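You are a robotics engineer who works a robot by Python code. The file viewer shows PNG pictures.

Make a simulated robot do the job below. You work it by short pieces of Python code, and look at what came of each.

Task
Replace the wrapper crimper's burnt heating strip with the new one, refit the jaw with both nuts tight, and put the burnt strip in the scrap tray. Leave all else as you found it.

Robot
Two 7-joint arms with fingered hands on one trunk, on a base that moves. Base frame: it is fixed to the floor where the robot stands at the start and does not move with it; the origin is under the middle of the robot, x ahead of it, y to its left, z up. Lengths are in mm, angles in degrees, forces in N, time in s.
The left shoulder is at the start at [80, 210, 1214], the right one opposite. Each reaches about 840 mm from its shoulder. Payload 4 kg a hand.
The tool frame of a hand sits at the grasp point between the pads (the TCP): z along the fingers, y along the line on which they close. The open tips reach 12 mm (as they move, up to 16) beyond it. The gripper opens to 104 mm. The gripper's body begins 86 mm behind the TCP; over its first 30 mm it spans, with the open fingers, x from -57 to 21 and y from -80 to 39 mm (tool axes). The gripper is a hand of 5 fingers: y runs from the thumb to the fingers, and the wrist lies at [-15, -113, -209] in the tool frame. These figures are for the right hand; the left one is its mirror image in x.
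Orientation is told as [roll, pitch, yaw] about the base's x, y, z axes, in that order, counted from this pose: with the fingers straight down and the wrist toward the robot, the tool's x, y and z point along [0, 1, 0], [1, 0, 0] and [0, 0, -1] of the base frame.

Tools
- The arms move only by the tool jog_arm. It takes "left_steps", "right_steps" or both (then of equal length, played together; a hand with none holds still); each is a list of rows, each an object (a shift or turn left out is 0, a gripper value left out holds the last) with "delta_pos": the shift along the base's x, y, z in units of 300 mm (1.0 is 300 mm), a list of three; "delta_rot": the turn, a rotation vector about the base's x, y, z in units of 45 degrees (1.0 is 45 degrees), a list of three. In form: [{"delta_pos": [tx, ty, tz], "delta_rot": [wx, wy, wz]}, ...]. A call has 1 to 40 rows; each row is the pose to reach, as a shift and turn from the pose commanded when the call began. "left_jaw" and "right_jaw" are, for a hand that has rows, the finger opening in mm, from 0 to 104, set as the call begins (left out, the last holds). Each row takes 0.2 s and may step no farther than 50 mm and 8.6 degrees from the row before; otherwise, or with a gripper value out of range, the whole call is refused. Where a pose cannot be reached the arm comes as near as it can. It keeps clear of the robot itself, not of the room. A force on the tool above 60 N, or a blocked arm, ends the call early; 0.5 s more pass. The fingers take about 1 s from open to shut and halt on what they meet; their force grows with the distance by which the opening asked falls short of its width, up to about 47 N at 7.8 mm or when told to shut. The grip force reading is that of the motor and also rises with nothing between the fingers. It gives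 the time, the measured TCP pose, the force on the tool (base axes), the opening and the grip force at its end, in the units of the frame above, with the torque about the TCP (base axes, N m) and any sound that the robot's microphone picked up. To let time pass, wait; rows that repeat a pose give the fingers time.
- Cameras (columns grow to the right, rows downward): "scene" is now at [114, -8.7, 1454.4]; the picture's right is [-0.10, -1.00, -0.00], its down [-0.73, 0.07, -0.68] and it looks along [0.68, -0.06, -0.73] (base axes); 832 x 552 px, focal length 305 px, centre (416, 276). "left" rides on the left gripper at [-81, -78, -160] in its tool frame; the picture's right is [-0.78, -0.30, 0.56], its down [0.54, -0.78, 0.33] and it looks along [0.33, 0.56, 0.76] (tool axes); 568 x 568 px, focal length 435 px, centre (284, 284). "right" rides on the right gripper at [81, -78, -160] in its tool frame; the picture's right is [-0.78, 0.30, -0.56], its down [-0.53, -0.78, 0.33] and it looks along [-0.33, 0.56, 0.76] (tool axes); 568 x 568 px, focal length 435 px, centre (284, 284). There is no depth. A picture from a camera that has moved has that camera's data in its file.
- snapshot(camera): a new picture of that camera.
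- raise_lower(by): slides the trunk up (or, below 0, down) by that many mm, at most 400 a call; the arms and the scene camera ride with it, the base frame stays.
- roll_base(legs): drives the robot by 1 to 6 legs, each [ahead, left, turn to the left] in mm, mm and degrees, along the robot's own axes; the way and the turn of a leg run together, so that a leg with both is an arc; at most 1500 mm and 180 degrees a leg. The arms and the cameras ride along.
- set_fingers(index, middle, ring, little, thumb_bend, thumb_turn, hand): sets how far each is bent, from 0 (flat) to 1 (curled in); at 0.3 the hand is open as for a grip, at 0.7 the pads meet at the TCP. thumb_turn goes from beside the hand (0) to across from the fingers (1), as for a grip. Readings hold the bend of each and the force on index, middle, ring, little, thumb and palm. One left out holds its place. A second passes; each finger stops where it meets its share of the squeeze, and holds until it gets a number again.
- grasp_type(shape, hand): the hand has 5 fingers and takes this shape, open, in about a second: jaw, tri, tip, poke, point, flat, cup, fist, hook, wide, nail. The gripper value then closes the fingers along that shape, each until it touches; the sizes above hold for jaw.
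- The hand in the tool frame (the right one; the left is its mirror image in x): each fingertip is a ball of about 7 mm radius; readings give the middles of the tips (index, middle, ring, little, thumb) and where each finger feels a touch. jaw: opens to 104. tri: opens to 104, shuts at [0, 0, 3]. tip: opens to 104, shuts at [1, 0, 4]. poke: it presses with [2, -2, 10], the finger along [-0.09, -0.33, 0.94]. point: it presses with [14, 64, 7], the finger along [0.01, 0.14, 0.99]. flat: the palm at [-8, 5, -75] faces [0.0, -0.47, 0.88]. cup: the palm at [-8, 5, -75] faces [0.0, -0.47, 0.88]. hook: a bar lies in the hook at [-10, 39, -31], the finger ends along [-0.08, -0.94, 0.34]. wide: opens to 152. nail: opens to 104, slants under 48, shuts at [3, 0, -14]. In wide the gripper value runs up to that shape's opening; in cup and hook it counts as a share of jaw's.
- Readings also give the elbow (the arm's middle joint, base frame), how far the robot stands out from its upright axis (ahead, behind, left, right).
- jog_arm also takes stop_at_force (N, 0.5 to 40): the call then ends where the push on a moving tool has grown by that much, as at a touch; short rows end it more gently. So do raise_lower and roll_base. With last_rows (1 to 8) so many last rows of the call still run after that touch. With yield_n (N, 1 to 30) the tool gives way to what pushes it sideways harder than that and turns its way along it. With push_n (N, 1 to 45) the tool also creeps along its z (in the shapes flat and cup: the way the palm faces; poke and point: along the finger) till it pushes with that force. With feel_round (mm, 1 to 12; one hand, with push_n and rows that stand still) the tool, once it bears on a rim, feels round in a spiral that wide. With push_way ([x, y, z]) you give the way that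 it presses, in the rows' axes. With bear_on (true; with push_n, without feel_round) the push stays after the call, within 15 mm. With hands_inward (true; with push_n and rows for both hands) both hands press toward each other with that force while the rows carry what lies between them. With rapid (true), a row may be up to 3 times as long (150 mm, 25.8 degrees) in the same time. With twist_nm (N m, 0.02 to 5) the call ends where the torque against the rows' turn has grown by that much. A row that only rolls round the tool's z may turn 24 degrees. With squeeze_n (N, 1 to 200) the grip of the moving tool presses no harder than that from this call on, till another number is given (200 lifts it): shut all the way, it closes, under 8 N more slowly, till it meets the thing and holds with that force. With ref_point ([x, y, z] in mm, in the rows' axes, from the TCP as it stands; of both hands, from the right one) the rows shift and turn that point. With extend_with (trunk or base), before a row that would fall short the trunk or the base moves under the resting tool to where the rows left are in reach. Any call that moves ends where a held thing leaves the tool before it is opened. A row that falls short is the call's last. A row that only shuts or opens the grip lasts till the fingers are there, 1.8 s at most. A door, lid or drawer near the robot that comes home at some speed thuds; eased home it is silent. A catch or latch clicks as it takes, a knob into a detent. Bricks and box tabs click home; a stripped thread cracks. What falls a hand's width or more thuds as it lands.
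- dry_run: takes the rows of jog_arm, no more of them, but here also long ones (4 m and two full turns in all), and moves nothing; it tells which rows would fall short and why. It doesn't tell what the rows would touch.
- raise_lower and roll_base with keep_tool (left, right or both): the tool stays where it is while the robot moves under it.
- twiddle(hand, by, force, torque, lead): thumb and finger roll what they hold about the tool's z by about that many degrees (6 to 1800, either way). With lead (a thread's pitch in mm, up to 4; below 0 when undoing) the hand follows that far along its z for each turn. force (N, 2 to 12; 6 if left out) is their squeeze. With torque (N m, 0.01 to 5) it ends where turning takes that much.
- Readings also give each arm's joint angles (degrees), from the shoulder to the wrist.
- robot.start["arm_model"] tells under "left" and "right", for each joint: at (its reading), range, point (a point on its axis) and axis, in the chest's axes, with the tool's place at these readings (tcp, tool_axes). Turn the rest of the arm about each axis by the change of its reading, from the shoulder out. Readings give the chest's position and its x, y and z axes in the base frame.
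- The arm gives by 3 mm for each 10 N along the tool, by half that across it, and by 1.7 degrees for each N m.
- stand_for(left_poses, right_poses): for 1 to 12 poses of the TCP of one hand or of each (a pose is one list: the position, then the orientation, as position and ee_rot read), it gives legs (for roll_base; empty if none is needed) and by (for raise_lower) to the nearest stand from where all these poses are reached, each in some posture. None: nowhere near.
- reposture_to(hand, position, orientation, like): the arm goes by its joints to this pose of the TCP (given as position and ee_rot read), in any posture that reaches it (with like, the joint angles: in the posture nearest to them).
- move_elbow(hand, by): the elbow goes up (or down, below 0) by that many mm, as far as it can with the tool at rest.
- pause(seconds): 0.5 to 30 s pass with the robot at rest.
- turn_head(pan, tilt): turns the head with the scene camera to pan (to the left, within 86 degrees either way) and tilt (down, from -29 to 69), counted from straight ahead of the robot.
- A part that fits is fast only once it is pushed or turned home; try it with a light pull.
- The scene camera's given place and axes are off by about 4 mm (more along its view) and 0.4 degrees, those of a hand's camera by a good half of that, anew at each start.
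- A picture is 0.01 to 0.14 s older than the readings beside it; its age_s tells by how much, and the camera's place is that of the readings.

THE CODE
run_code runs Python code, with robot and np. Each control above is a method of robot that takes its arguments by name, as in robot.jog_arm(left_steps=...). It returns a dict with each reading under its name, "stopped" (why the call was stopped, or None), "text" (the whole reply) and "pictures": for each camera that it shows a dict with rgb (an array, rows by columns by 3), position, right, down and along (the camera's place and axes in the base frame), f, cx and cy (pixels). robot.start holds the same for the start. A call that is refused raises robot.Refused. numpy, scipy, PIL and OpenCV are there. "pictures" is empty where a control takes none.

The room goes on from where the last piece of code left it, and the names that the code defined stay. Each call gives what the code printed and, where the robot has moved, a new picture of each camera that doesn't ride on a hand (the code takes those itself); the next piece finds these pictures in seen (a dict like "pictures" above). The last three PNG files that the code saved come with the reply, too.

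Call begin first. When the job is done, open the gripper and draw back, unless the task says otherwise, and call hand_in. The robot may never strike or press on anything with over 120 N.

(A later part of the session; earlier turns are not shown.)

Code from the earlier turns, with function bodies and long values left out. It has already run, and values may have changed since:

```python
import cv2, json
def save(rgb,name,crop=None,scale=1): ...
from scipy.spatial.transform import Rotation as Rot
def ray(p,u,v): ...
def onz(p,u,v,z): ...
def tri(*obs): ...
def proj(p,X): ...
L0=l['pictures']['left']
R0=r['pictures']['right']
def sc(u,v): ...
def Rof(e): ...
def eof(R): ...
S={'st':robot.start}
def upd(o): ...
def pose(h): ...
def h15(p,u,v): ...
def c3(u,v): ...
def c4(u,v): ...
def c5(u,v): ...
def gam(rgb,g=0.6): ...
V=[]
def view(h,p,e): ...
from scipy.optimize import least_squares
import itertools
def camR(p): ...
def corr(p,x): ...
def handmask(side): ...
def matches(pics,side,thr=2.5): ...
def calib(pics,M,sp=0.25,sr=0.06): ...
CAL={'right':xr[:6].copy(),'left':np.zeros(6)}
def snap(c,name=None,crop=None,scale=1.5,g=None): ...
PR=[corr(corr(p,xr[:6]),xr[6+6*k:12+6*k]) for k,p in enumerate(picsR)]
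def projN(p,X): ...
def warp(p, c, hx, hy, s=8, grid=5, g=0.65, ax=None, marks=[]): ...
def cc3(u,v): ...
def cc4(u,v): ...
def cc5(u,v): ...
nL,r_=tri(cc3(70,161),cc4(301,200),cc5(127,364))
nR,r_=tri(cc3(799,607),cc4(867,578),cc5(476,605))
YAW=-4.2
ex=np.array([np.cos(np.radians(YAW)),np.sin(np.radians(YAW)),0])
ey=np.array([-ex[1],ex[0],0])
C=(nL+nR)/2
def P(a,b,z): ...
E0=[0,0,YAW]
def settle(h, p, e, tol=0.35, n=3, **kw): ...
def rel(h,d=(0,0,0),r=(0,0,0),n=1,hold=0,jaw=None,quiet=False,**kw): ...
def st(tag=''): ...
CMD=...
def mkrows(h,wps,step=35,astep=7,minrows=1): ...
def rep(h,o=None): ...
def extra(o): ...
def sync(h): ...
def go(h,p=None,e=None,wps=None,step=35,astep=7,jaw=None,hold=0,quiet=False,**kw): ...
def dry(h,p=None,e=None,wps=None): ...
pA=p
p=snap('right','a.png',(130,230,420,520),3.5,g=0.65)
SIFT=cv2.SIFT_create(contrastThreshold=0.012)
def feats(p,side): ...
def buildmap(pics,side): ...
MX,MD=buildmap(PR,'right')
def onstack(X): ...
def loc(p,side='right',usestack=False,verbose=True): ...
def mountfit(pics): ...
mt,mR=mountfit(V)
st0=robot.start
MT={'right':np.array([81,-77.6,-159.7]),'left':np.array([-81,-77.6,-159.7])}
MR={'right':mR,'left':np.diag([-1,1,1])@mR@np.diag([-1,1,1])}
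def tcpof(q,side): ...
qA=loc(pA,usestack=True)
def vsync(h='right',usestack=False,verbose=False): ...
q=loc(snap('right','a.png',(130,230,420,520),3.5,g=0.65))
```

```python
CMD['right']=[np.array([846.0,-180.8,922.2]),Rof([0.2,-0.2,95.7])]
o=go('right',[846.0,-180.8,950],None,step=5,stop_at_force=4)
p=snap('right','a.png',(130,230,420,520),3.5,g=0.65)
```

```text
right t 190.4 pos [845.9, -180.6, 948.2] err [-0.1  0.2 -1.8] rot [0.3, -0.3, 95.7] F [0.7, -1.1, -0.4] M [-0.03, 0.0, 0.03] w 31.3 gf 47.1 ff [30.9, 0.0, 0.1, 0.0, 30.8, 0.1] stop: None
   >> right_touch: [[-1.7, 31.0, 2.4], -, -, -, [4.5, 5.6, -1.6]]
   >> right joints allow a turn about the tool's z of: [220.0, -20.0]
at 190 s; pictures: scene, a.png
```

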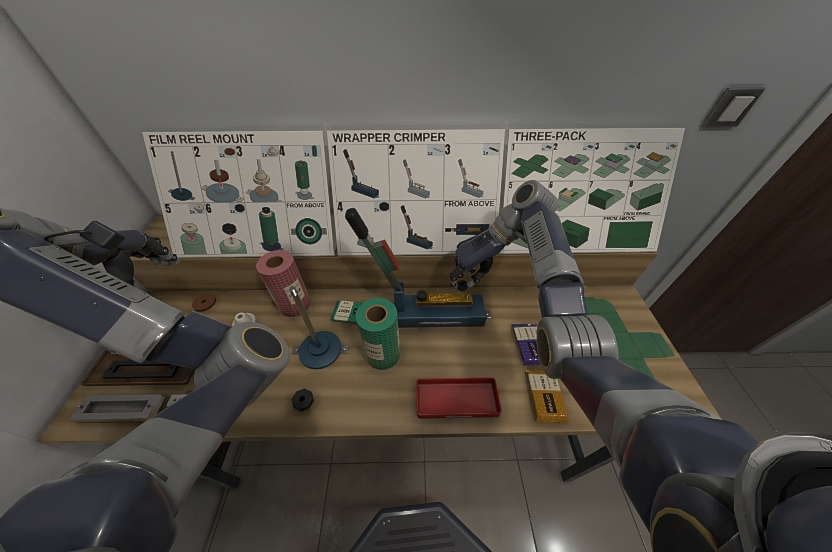

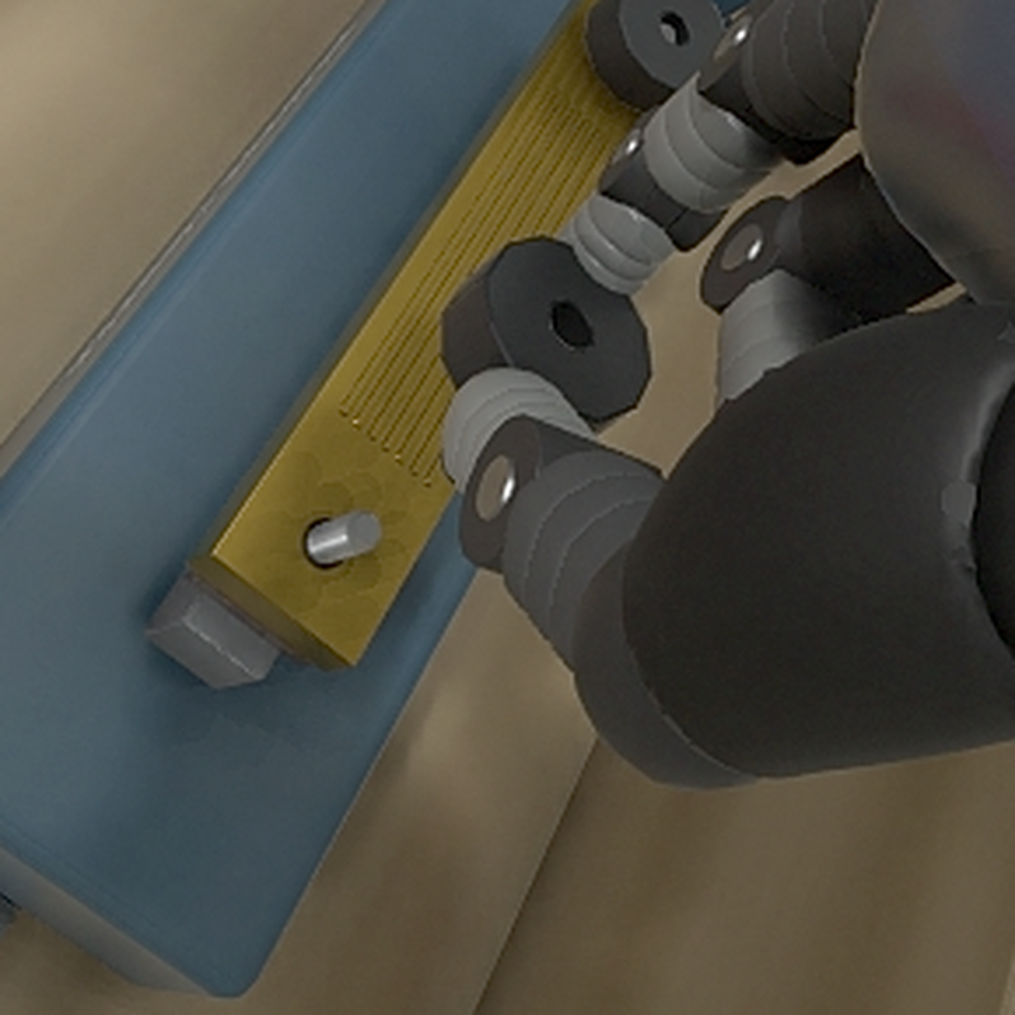

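```python
o=go('right',hold=3,squeeze_n=10)
print(o['right_fingertips'],o['right_bend'])
p=snap('right','a.png',(130,230,420,520),3.5,g=0.65)
```

```text
right t 191.7 pos [846.0, -180.6, 948.1] err [ 0.   0.2 -1.9] rot [0.2, -0.3, 95.7] F [-0.7, -0.4, 0.6] M [-0.03, -0.03, -0.01] w 19.5 gf 10.8 ff [11.2, 0.0, 0.0, 0.0, 11.3, 0.0] stop: None
   >> left_mean force: [-0.06, 0.14, 0.26]
   >> right_mean force: [-0.15, 0.03, -0.24]
   >> right_touch: [[0.4, 10.2, 3.4], -, -, -, [-1.7, -14.3, 3.2]]
   >> right joints allow a turn about the tool's z of: [220.0, -20.0]
[[0.7, 14.5, 3.4], [-8.9, -2.2, -58.3], [-25.3, -3.3, -65.3], [-36.7, -5.8, -70.6], [-1.6, -20.2, 2.6]] [0.64, 1.0, 1.0, 1.0, 0.62, 1.0]
at 192 s; pictures: scene, a.png
```

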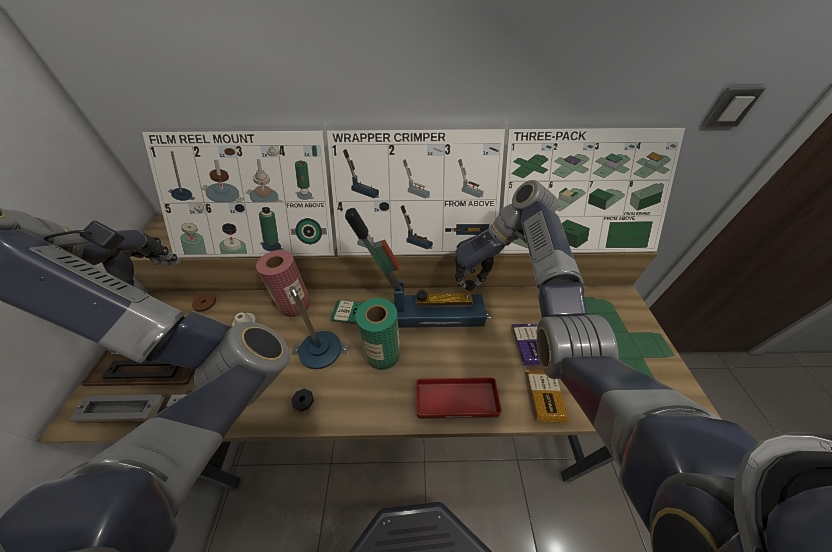

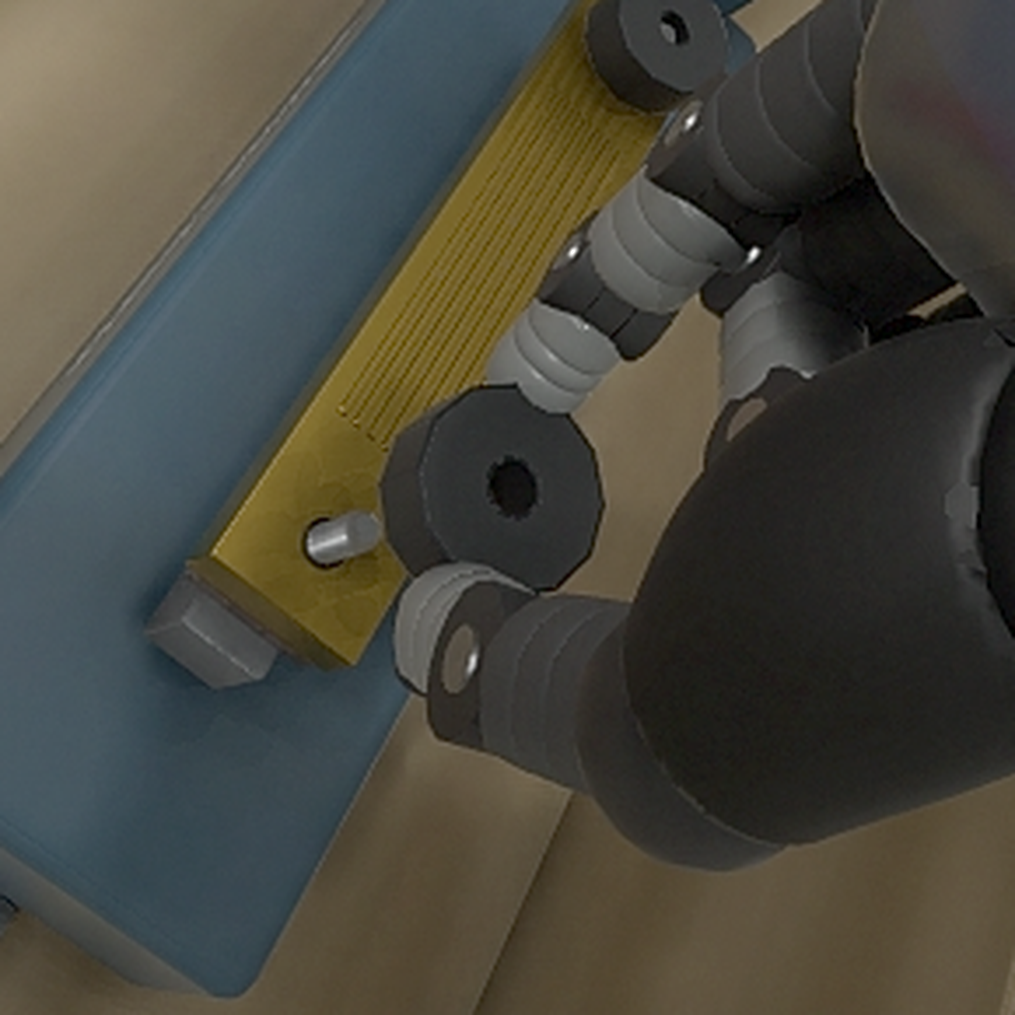

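```python
CMD['right'][0]=np.array([846.0,-180.7,949.])
go('right',[830,-190,975],[0,0,50],step=20)
go('right',[735,-225,900],E0,wps=[([760,-215,970],E0),([735,-225,900],E0)],step=25)
pn=snap('right','a.png',g=0.7)
s2=snap('scene')
save(warp(s2,[750,-50,825],230,500,1.4,grid=50),'b.png')
print(S['st']['right_elbow'])
```

```text
right t 193.7 pos [828.6, -189.6, 978.2] err [-1.4  0.4  3.2] rot [-0.1, -0.3, 50.0] F [1.1, -0.7, 0.2] M [0.0, 0.05, 0.0] w 18.3 gf 10.3 ff [9.3, 0.0, 0.0, 0.0, 9.3, 0.1] stop: None
   >> right_touch: [[-0.5, 11.5, 3.9], -, -, -, [-0.7, -14.3, 2.7]]
   >> right joints allow a turn about the tool's z of: [190.0, -90.0]
right t 196.4 pos [732.9, -223.8, 902.7] err [-2.1  1.2  2.7] rot [0.0, 0.1, -3.7] F [0.3, 0.4, 0.0] M [-0.03, 0.01, -0.01] w 18.2 gf 10.6 ff [9.4, 0.0, 0.0, 0.0, 9.3, 0.1] stop: None
   >> right_touch: [[-0.2, 12.5, 3.6], -, -, -, [0.1, -14.6, 2.9]]
   >> right joints allow a turn about the tool's z of: [190.0, -200.0]
[350.5, -212.4, 971.6]
at 196 s; pictures: scene, a.png, b.png
```

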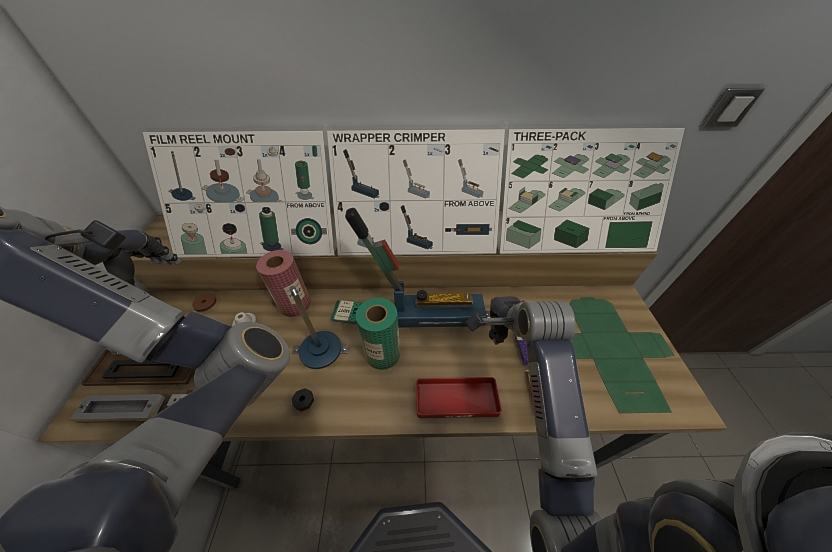

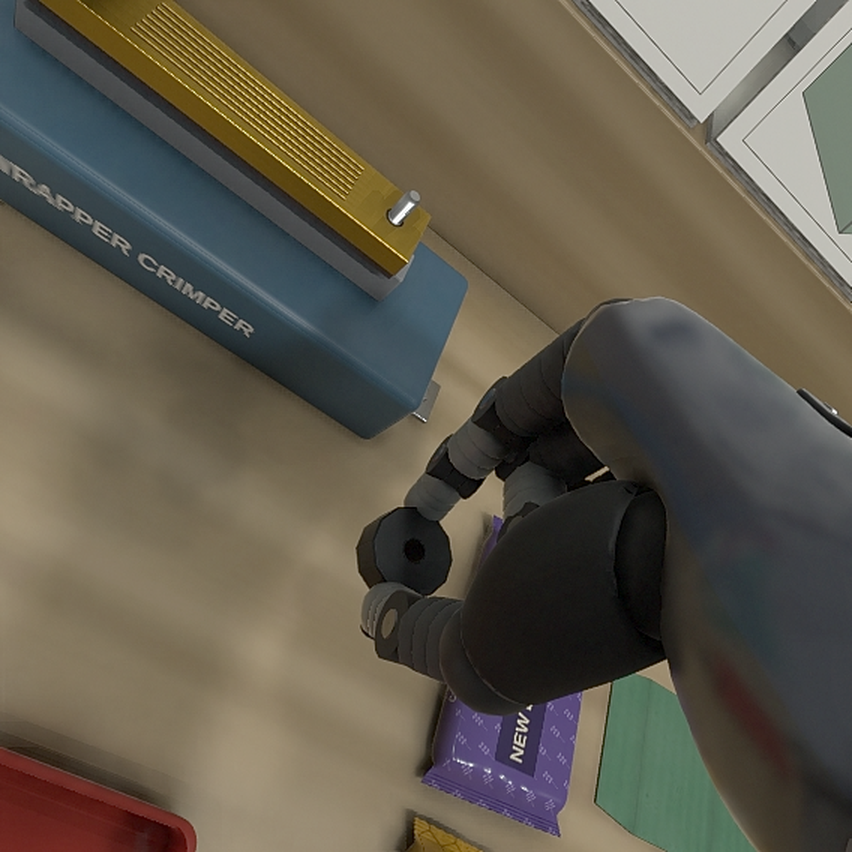

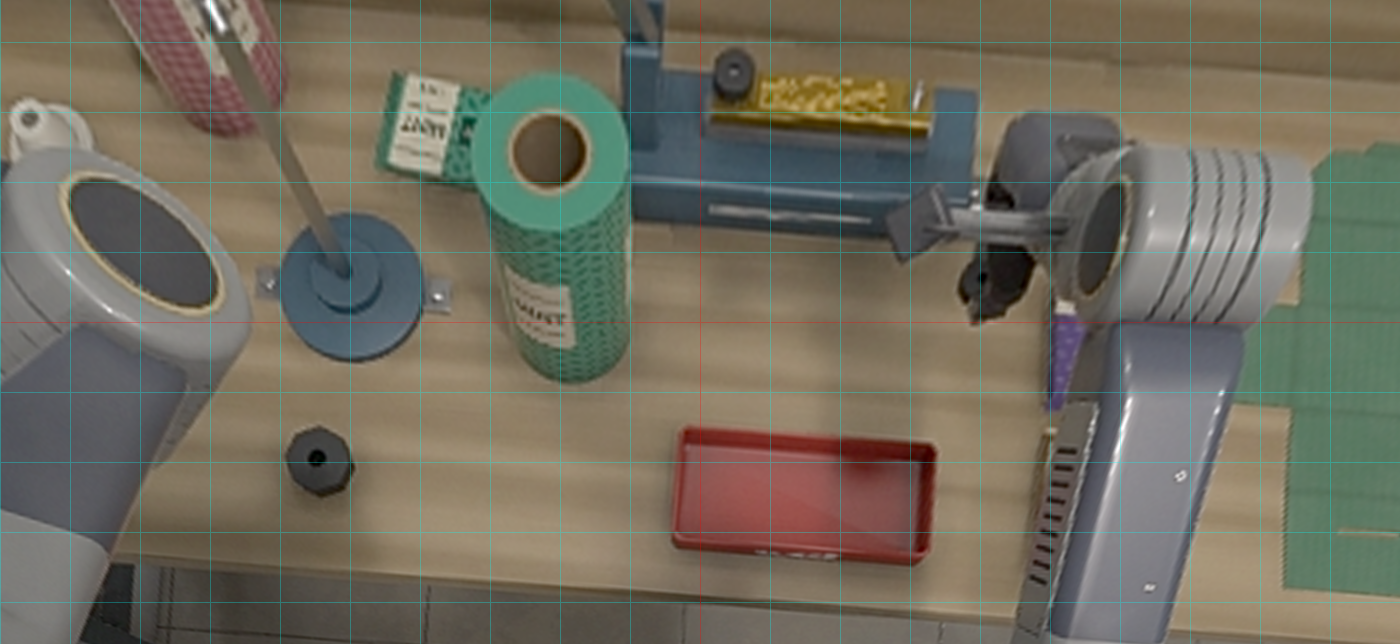

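```python
go('right',[735,-235,860],E0,step=15)
o=go('right',[735,-235,828],E0,step=2,stop_at_force=2)
o=upd(robot.pause(seconds=0.6));rep('right')
p=snap('right','a.png',(130,230,420,520),3.5,g=0.65)
```

```text
right t 197.5 pos [734.2, -232.0, 862.3] err [-0.8  3.   2.3] rot [0.0, -0.2, -3.8] F [0.8, 0.1, -0.5] M [0.02, -0.01, 0.02] w 20.6 gf 9.9 ff [10.3, 0.0, 0.1, 0.0, 10.3, 0.0] stop: None
   >> right_touch: [[-0.2, 13.9, 4.2], -, -, -, [1.2, -14.1, 2.8]]
   >> right joints allow a turn about the tool's z of: [190.0, -200.0]
right t 201.0 pos [734.2, -235.6, 836.6] err [-0.8 -0.6  0. ] rot [0.0, -0.2, -3.8] F [0.7, 0.2, 0.0] M [-0.03, -0.04, -0.05] w 21.1 gf 10.2 ff [10.5, 0.0, 0.1, 0.0, 10.3, 0.0] stop: stopped in row 15 (right hand): the force on the tool changed by as much as was asked; the commanded pose now lies on the row's line, as far along as the tool got
   >> right_touch: [[0.2, 12.1, 4.1], -, -, -, [0.8, -14.2, 3.5]]
   >> right joints allow a turn about the tool's z of: [180.0, -190.0]
   >> stopped in row 15 (right hand): the force on the tool changed by as much as was asked; the commanded pose now lies on the row's line, as far along as the tool got
right t 201.6 pos [734.2, -235.6, 836.6] err [-0.8 -0.6  0. ] rot [0.0, -0.1, -3.9] F [0.4, 0.0, 0.1] M [0.01, 0.01, -0.01] w 21.1 gf 9.7 ff [10.3, 0.0, 0.0, 0.0, 10.1, 0.0] stop: None
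   >> left_mean force: [-0.23, 0.12, 0.03]
   >> right_mean force: [0.01, -0.13, 0.94]
   >> right_touch: [[0.7, 11.5, 3.6], -, -, -, [1.5, -14.4, 2.9]]
at 202 s; pictures: scene, a.png
```

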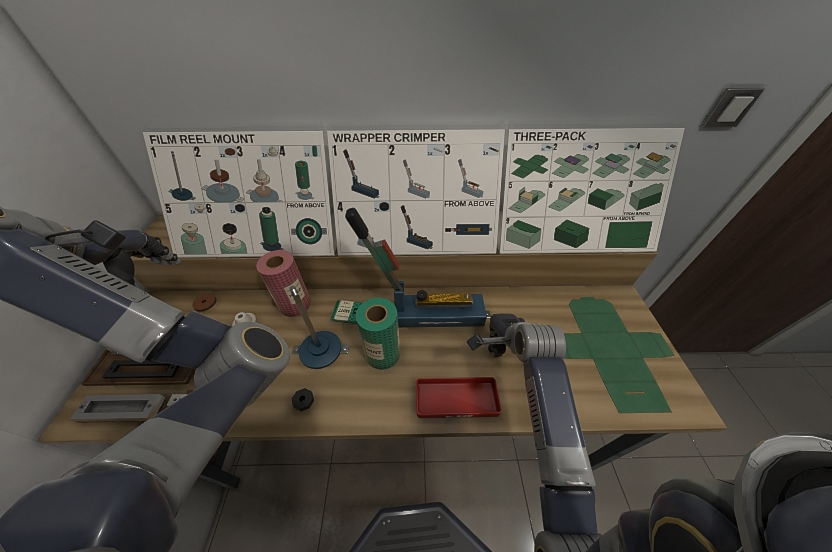

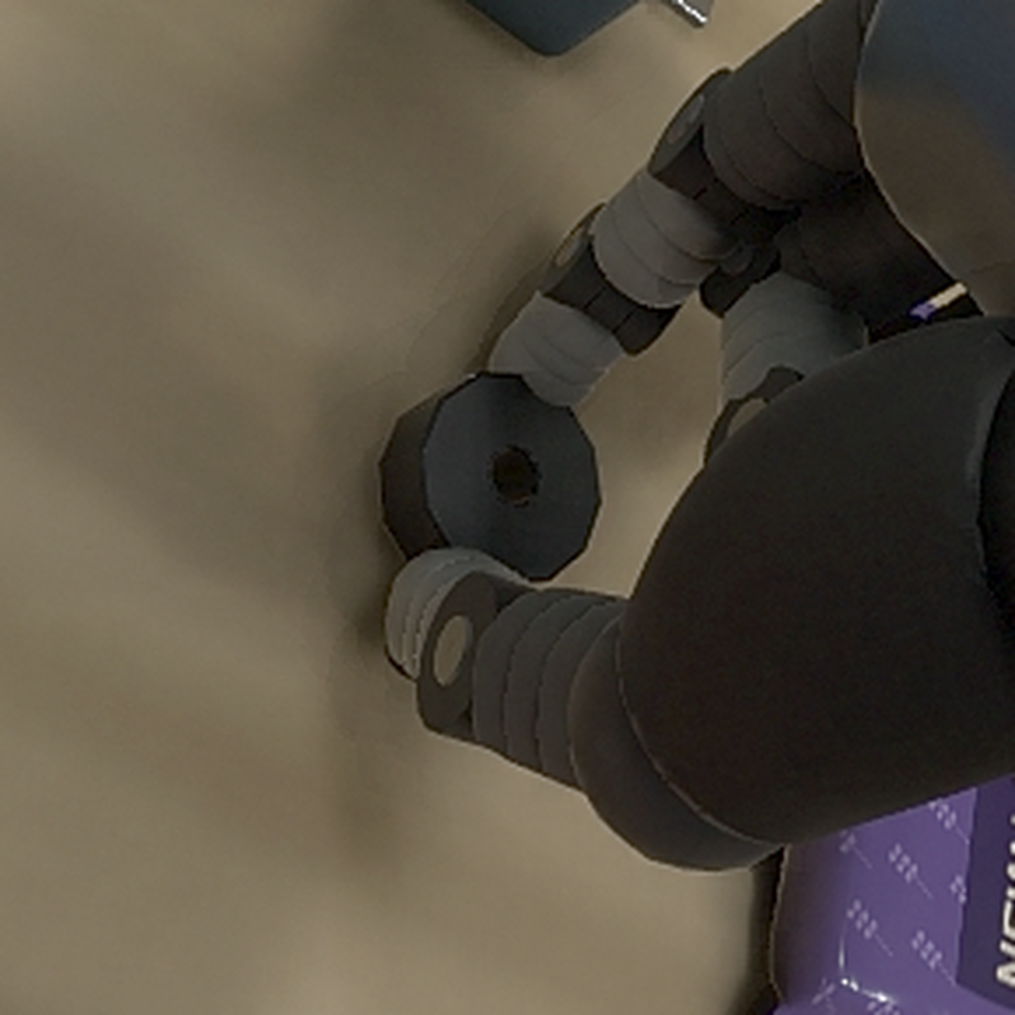

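```python
go('right',jaw=44,hold=4)
go('right',[735,-235,880],E0,step=12)
pa=snap('right','a.png',(130,230,420,520),3.5,g=0.65)
go('right',[760,-130,960],[0,-20,25],step=30,hold=2)
qa=vsync(verbose=True);save(gam(qa['rgb'],0.7),'b.png',scale=1.7)
go('right',[770,-110,1040],[0,-30,30],step=30,hold=2)
qb=vsync(verbose=True);save(gam(qb['rgb'],0.7),'c.png',scale=1.7)
```

```text
right t 204.4 pos [734.8, -235.3, 835.2] err [-0.2 -0.3 -1.4] rot [0.1, -0.1, -3.8] F [-0.1, 0.7, -0.2] M [0.01, 0.0, -0.02] w 44.4 gf 0.0 ff [0.0, 0.0, 0.0, 0.0, 0.0, 0.1] stop: None
   >> left_mean force: [-0.04, -0.06, -0.14]
   >> right_mean force: [0.09, 0.05, 0.11]
   >> right joints allow a turn about the tool's z of: [180.0, -190.0]
right t 205.6 pos [734.7, -235.6, 878.7] err [-0.3 -0.6 -1.3] rot [-0.1, -0.2, -3.9] F [-0.1, 0.0, -1.0] M [-0.01, -0.03, -0.03] w 44.4 gf 0.1 ff [0.1, 0.1, 0.1, 0.0, 0.0, 0.0] stop: None
   >> right joints allow a turn about the tool's z of: [190.0, -200.0]
right t 207.3 pos [761.6, -131.3, 960.0] err [ 1.6 -1.3  0. ] rot [-0.1, -19.8, 25.0] F [0.3, 0.6, 0.7] M [-0.01, 0.0, 0.03] w 44.4 gf 0.0 ff [0.1, 0.1, 0.0, 0.0, 0.0, 0.0] stop: None
   >> left_mean force: [0.07, -0.16, -0.56]
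   >> right_mean force: [0.16, 0.23, 0.0]
   >> right joints allow a turn about the tool's z of: [240.0, -200.0]
loc n 136 inl 97 low 0 x [ 0.14  0.3   0.18 -0.02 -0.02 -0.02] tcp [ 761.83 -131.34  960.23] [ -0.1  -19.86  24.95]
right t 208.3 pos [768.2, -109.9, 1038.6] err [-1.8  0.1 -1.4] rot [-0.1, -30.2, 30.2] F [0.0, 0.5, 0.0] M [-0.04, -0.03, -0.01] w 44.4 gf 0.0 ff [0.0, 0.1, 0.1, 0.0, 0.0, 0.0] stop: None
   >> left_mean force: [-0.59, 0.07, -0.39]
   >> right_mean force: [-0.19, 0.02, 0.33]
   >> right joints allow a turn about the tool's z of: [250.0, -210.0]
loc n 20 inl 8 low 0 x [-0.09  0.1  -0.55  0.03 -0.01  0.02] tcp [ 769.53 -109.91 1038.77] [ -0.02 -30.22  30.23]
at 208 s; pictures: scene, a.png, b.png, c.png
```

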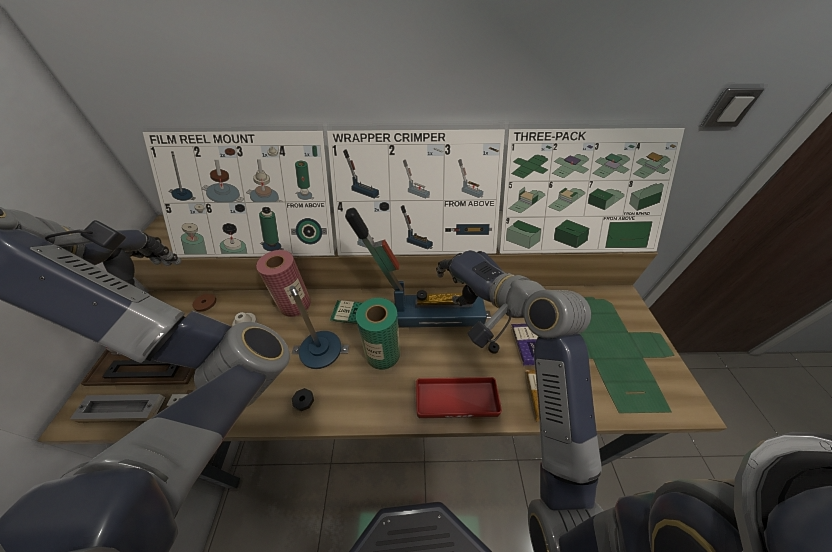

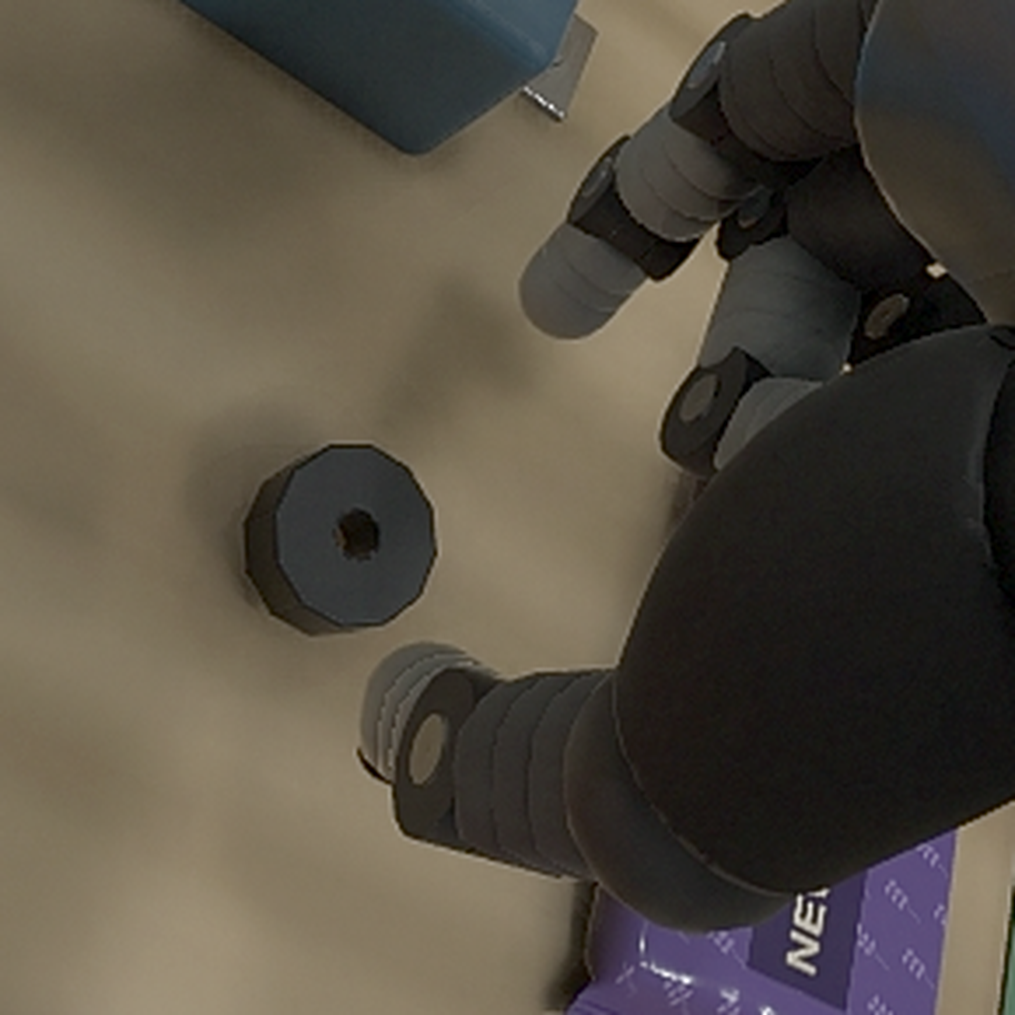

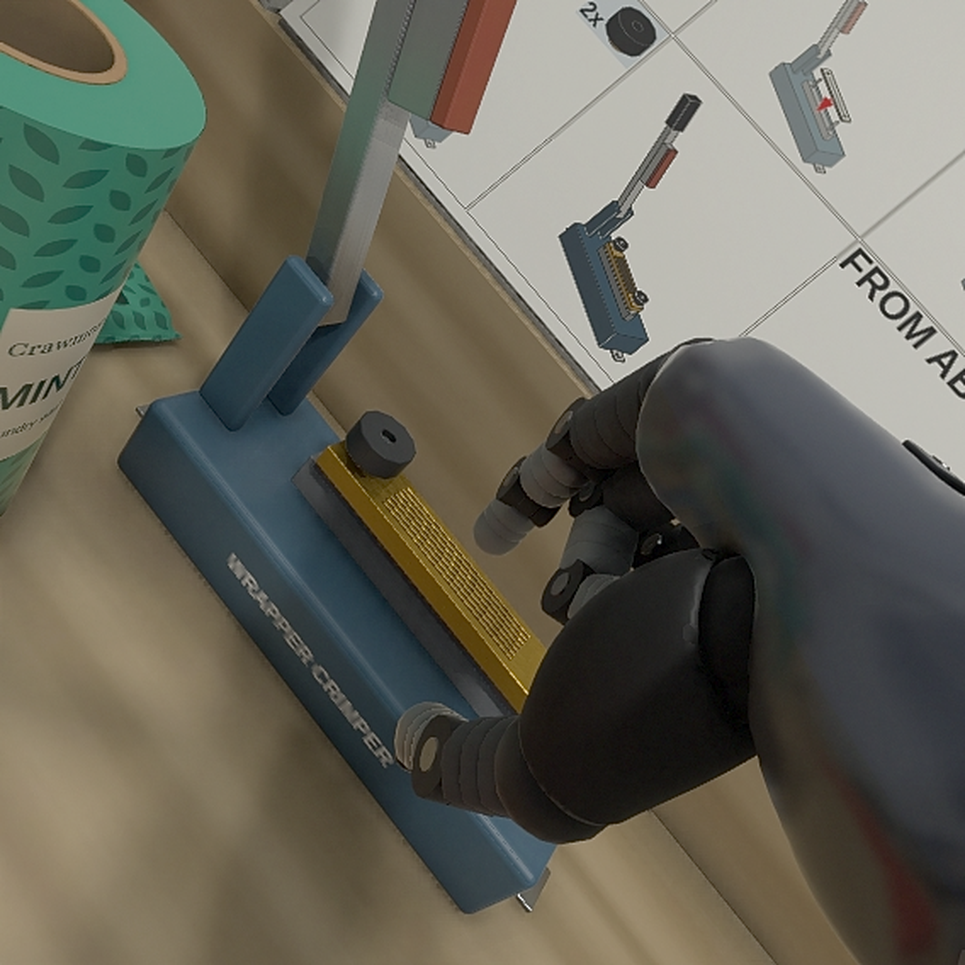

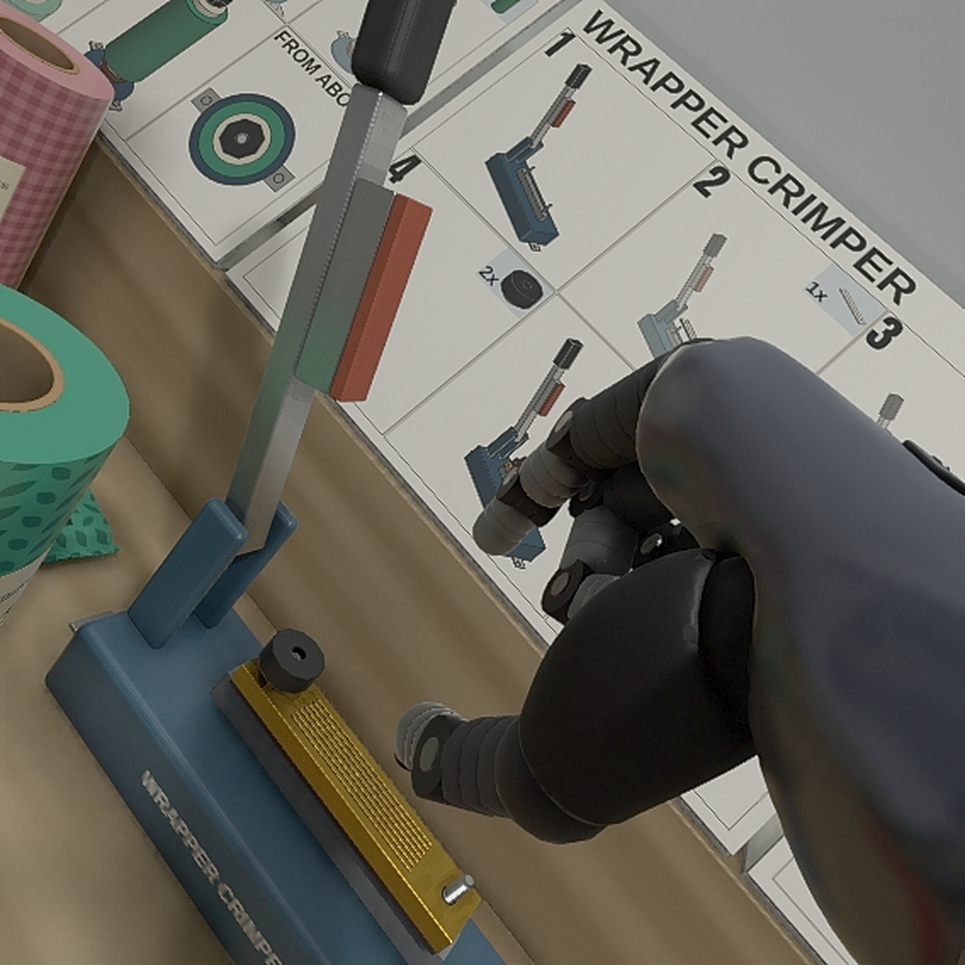

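```python
def T(a,b): 
    X,r=tri((qa,a[0]/1.7,a[1]/1.7),(qb,b[0]/1.7,b[1]/1.7));d=X-nL
    return X,'rel nL (a,b)',round(d@ex,1),round(d@ey,1),r
print('pad bot front',T((443,129),(341,400)))
print('pad bot back',T((470,133),(364,401)))
print('bracket front top R',T((331,299),(245,538)))
print('bracket back top R',T((381,292),(296,522)))
print('bracket front bot R',T((234,430),(160,648)))
print('mint rim',T((205,118),(130,410)))
o_,d_=ray(qb,404/1.7,193/1.7); t=((nL-12*ex-o_)@ex)/(d_@ex); X=o_+t*d_; print('pad top front',X,(X-nL)@ey)
# stud top
sT,r_=tri((qb,465/1.7,879/1.7),(pn,413/1.5,196/1.5));print('stud top',sT,r_)
print(onz(pa,130+356/3.5,230+534/3.5,839))
```

```text
pad bot front (array([ 856.13,   -9.6 , 1012.95]), 'rel nL (a,b)', np.float64(-3.2), np.float64(56.1), array([0.11, 0.11]))
pad bot back (array([ 863.11,  -14.88, 1016.74]), 'rel nL (a,b)', np.float64(4.2), np.float64(51.4), array([0.06, 0.06]))
bracket front top R (array([837.83, -20.61, 948.08]), 'rel nL (a,b)', np.float64(-20.6), np.float64(43.8), array([0.25, 0.25]))
bracket back top R (array([875.72, -20.08, 944.9 ]), 'rel nL (a,b)', np.float64(17.1), np.float64(47.1), array([0.19, 0.19]))
bracket front bot R (array([846.56, -17.08, 863.82]), 'rel nL (a,b)', np.float64(-12.2), np.float64(48.0), array([0.65, 0.65]))
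mint rim (array([792.16,  21.06, 984.12]), 'rel nL (a,b)', np.float64(-69.2), np.float64(82.0), array([0.09, 0.09]))
pad top front [ 849.15   16.   1089.91] 81.15155819584264
stud top [ 845.7  -180.54  912.79] [1.07 1.07]
[ 734.   -234.55  839.  ]
at 208 s; pictures: none, as the robot has not moved
```

```python
def Ez(psi): return [0,0,YAW+psi]
go('right',wps=[([830,-110,990],Ez(10)),([nL[0],nL[1],945],Ez(10))],step=25,hold=1,jaw=38,quiet=True)
q=vsync(verbose=True)
go('right',[nL[0],nL[1],912.6],Ez(10),step=6,stop_at_force=4,hold=2)
q=vsync(verbose=True)
save(gam(q['rgb'],0.65),'a.png',(130,230,420,520),3)
go('right',[nL[0],nL[1],912.6],Ez(10),hold=1,quiet=True)
o=go('right',None,Ez(75),astep=4,stop_at_force=3)
p=snap('right','b.png',g=0.7)
save(snap('scene')['rgb'],'c.png',(330,190,560,350),5)
```

```text
loc n 103 inl 45 low 0 x [-0.79  0.28  0.6  -0.01 -0.05  0.07] tcp [854.29 -65.71 946.67] [-0.22  0.04  5.87]
right t 212.6 pos [854.5, -66.0, 911.4] err [-0.7 -0.2 -1.2] rot [0.2, 0.0, 5.9] F [-0.7, -0.6, -0.3] M [0.0, -0.01, -0.02] w 39.3 gf 0.1 ff [0.0, 0.1, 0.0, 0.0, 0.0, 0.0] stop: None
   >> left_mean force: [0.24, 0.05, 0.28]
   >> right_mean force: [0.02, -0.51, -0.48]
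   >> right joints allow a turn about the tool's z of: [100.0, -100.0]
loc n 95 inl 38 low 1 x [-0.57 -0.09 -0.08  0.03  0.06  0.03] tcp [854.31 -65.02 911.55] [ 0.19 -0.03  5.8 ]
right t 217.3 pos [854.7, -65.3, 912.0] err [-0.5  0.5 -0.6] rot [0.1, -0.2, 71.0] F [-0.2, -0.9, 0.0] M [0.01, 0.0, -0.01] w 35.8 gf 0.0 ff [0.0, 0.1, 0.0, 0.0, 0.0, 0.0] stop: None
   >> right joints allow a turn about the tool's z of: [160.0, -40.0]
at 217 s; pictures: scene, a.png, b.png, c.png
```

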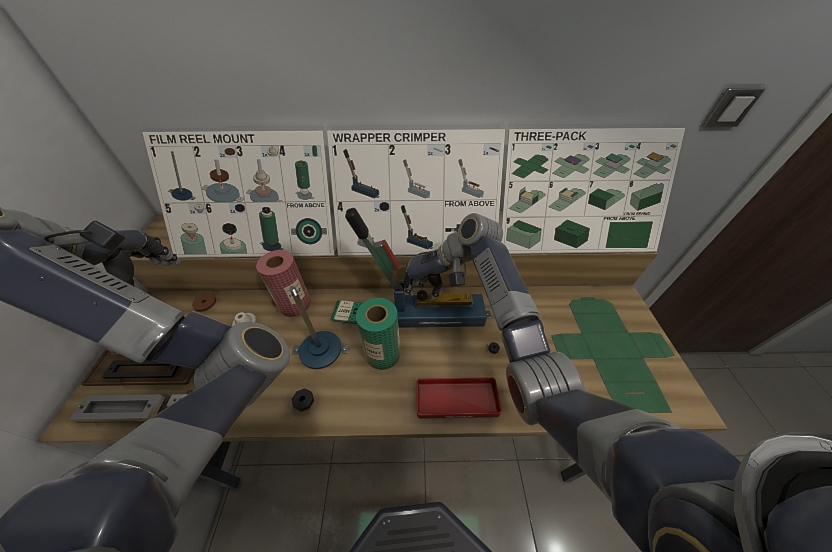

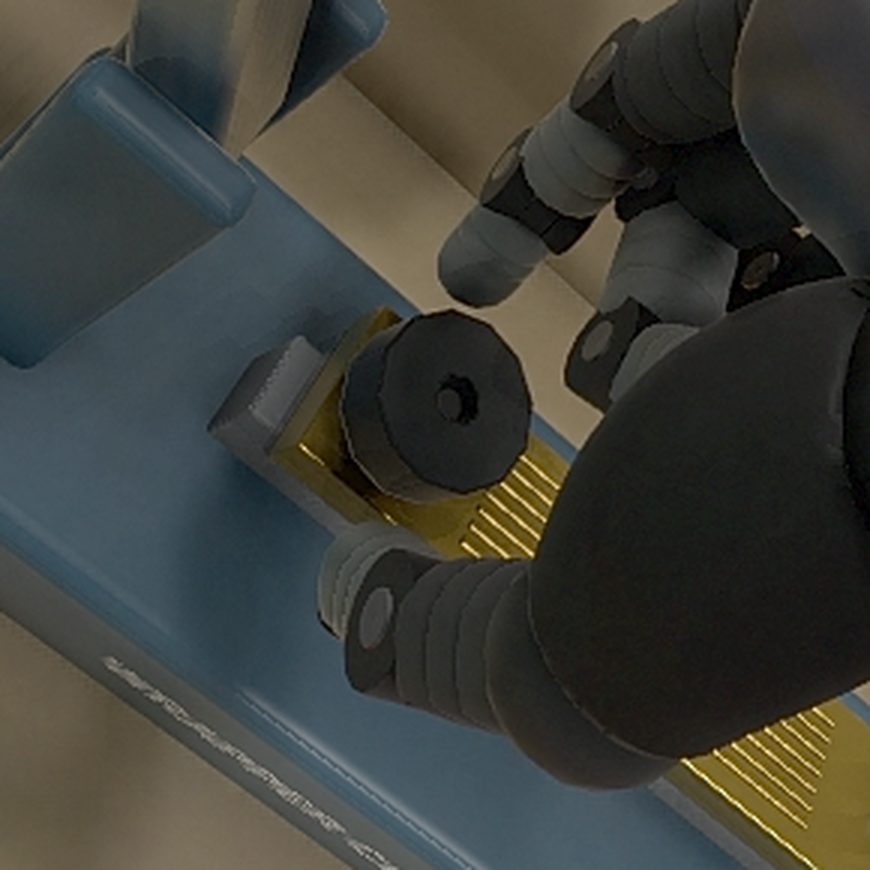

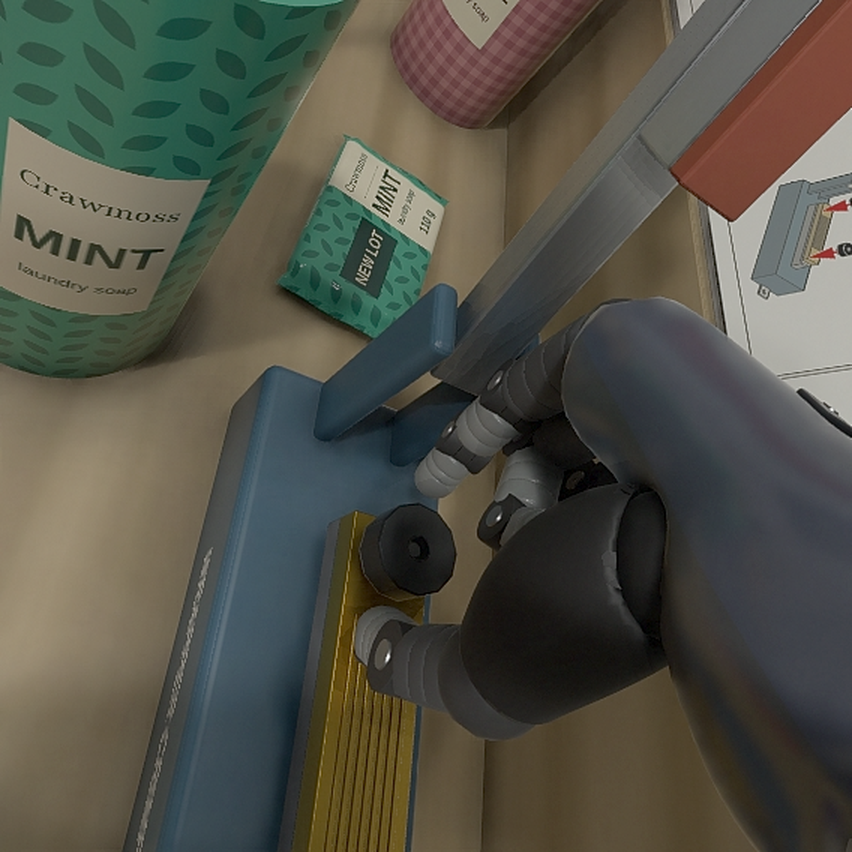

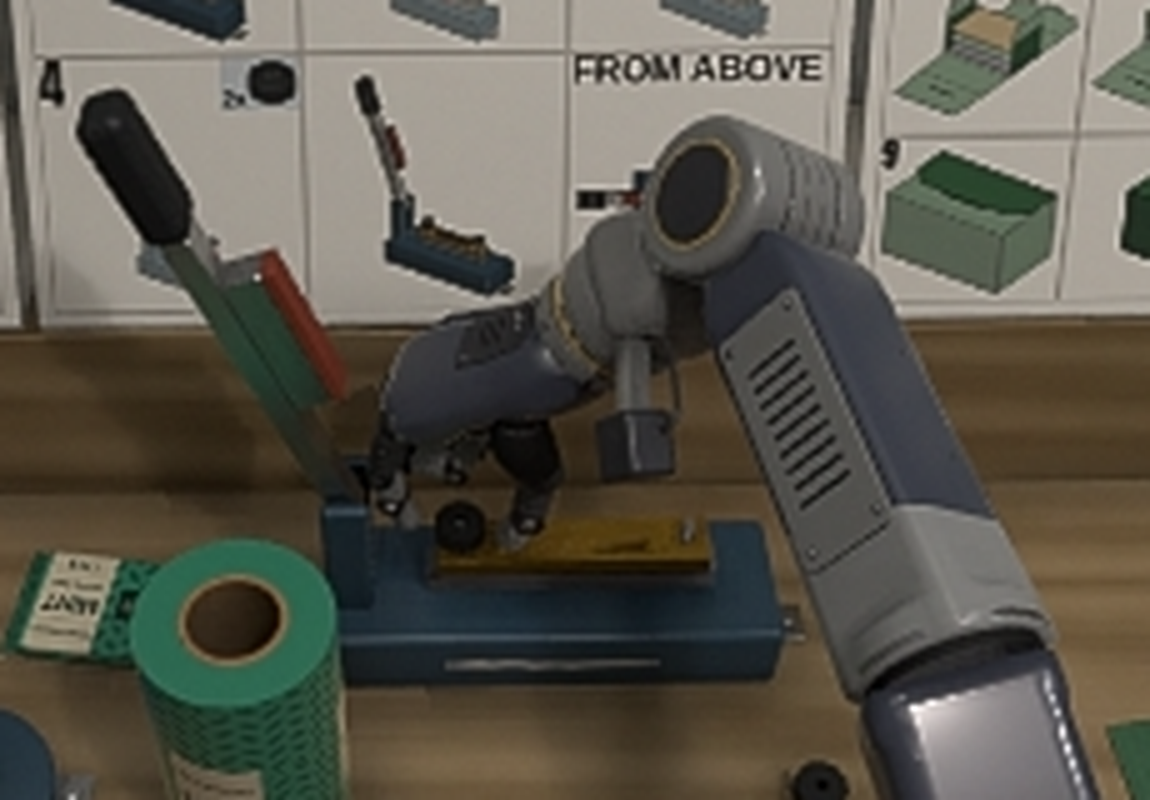

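```python
def brief(tag,h='right'):
    o=S['st'];print(tag,'t',o['clock'],'pos',o[h+'_position'],'yaw',o[h+'_ee_rot'][2],'F',o[h+'_force'],'M',o[h+'_moment'],'w',o[h+'_gripper_width'],'ff',o[h+'_finger forces'][0],o[h+'_finger forces'][4],o.get(h+'_touch'),'STOP '+o['stopped'] if o['stopped'] else '')
def stroke(xy,z,a0,a1,dz,sq=10,opn=36,release=True,verbose=True,**kw):
    go('right',[xy[0],xy[1],z],Ez(a0),astep=12,quiet=True,hold=1)
    go('right',jaw=0,squeeze_n=sq,hold=3,quiet=True)
    if verbose: brief(' grip')
    o=go('right',[xy[0],xy[1],z+dz],Ez(a1),astep=kw.pop('astep',8),quiet=True,**kw);brief(' turn')
    if release: go('right',jaw=opn,hold=2,quiet=True)
    return o
zL=912.8;turned=0
for k in range(2):
    stroke(nL,zL,-5,70,75/360); zL+=75/360; turned+=75
p=snap('right');save(warp(p,nL,25,25,12,g=0.5),'b.png')
```

```text
grip t 221.3 pos [854.1, -65.7, 910.8] yaw -9.2 F [0.1, 0.1, 0.4] M [-0.02, -0.01, -0.02] w 23.9 ff 8.8 8.5 [[1.0, 13.1, 4.4], None, None, None, [0.3, -13.4, 3.0]] 
 turn t 223.7 pos [853.6, -64.9, 912.3] yaw 66.1 F [-5.5, 2.0, 1.0] M [-0.01, 0.02, -0.04] w 22.9 ff 8.7 10.9 [[-0.7, 12.2, 2.6], None, None, None, [0.2, -14.4, 3.2]] 
 grip t 229.7 pos [855.9, -66.0, 912.0] yaw -9.3 F [-0.5, 0.8, 0.0] M [0.01, 0.0, 0.01] w 20.7 ff 8.9 9.1 [[-0.3, 11.8, 3.4], None, None, None, [-0.4, -14.0, 2.7]] 
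 turn t 232.1 pos [855.9, -65.5, 912.4] yaw 66.0 F [-2.8, 0.1, 1.0] M [0.0, 0.02, 0.0] w 19.9 ff 8.9 9.9 [[1.0, 11.3, 4.2], None, None, None, [0.6, -14.2, 3.5]]
at 234 s; pictures: scene, b.png
```

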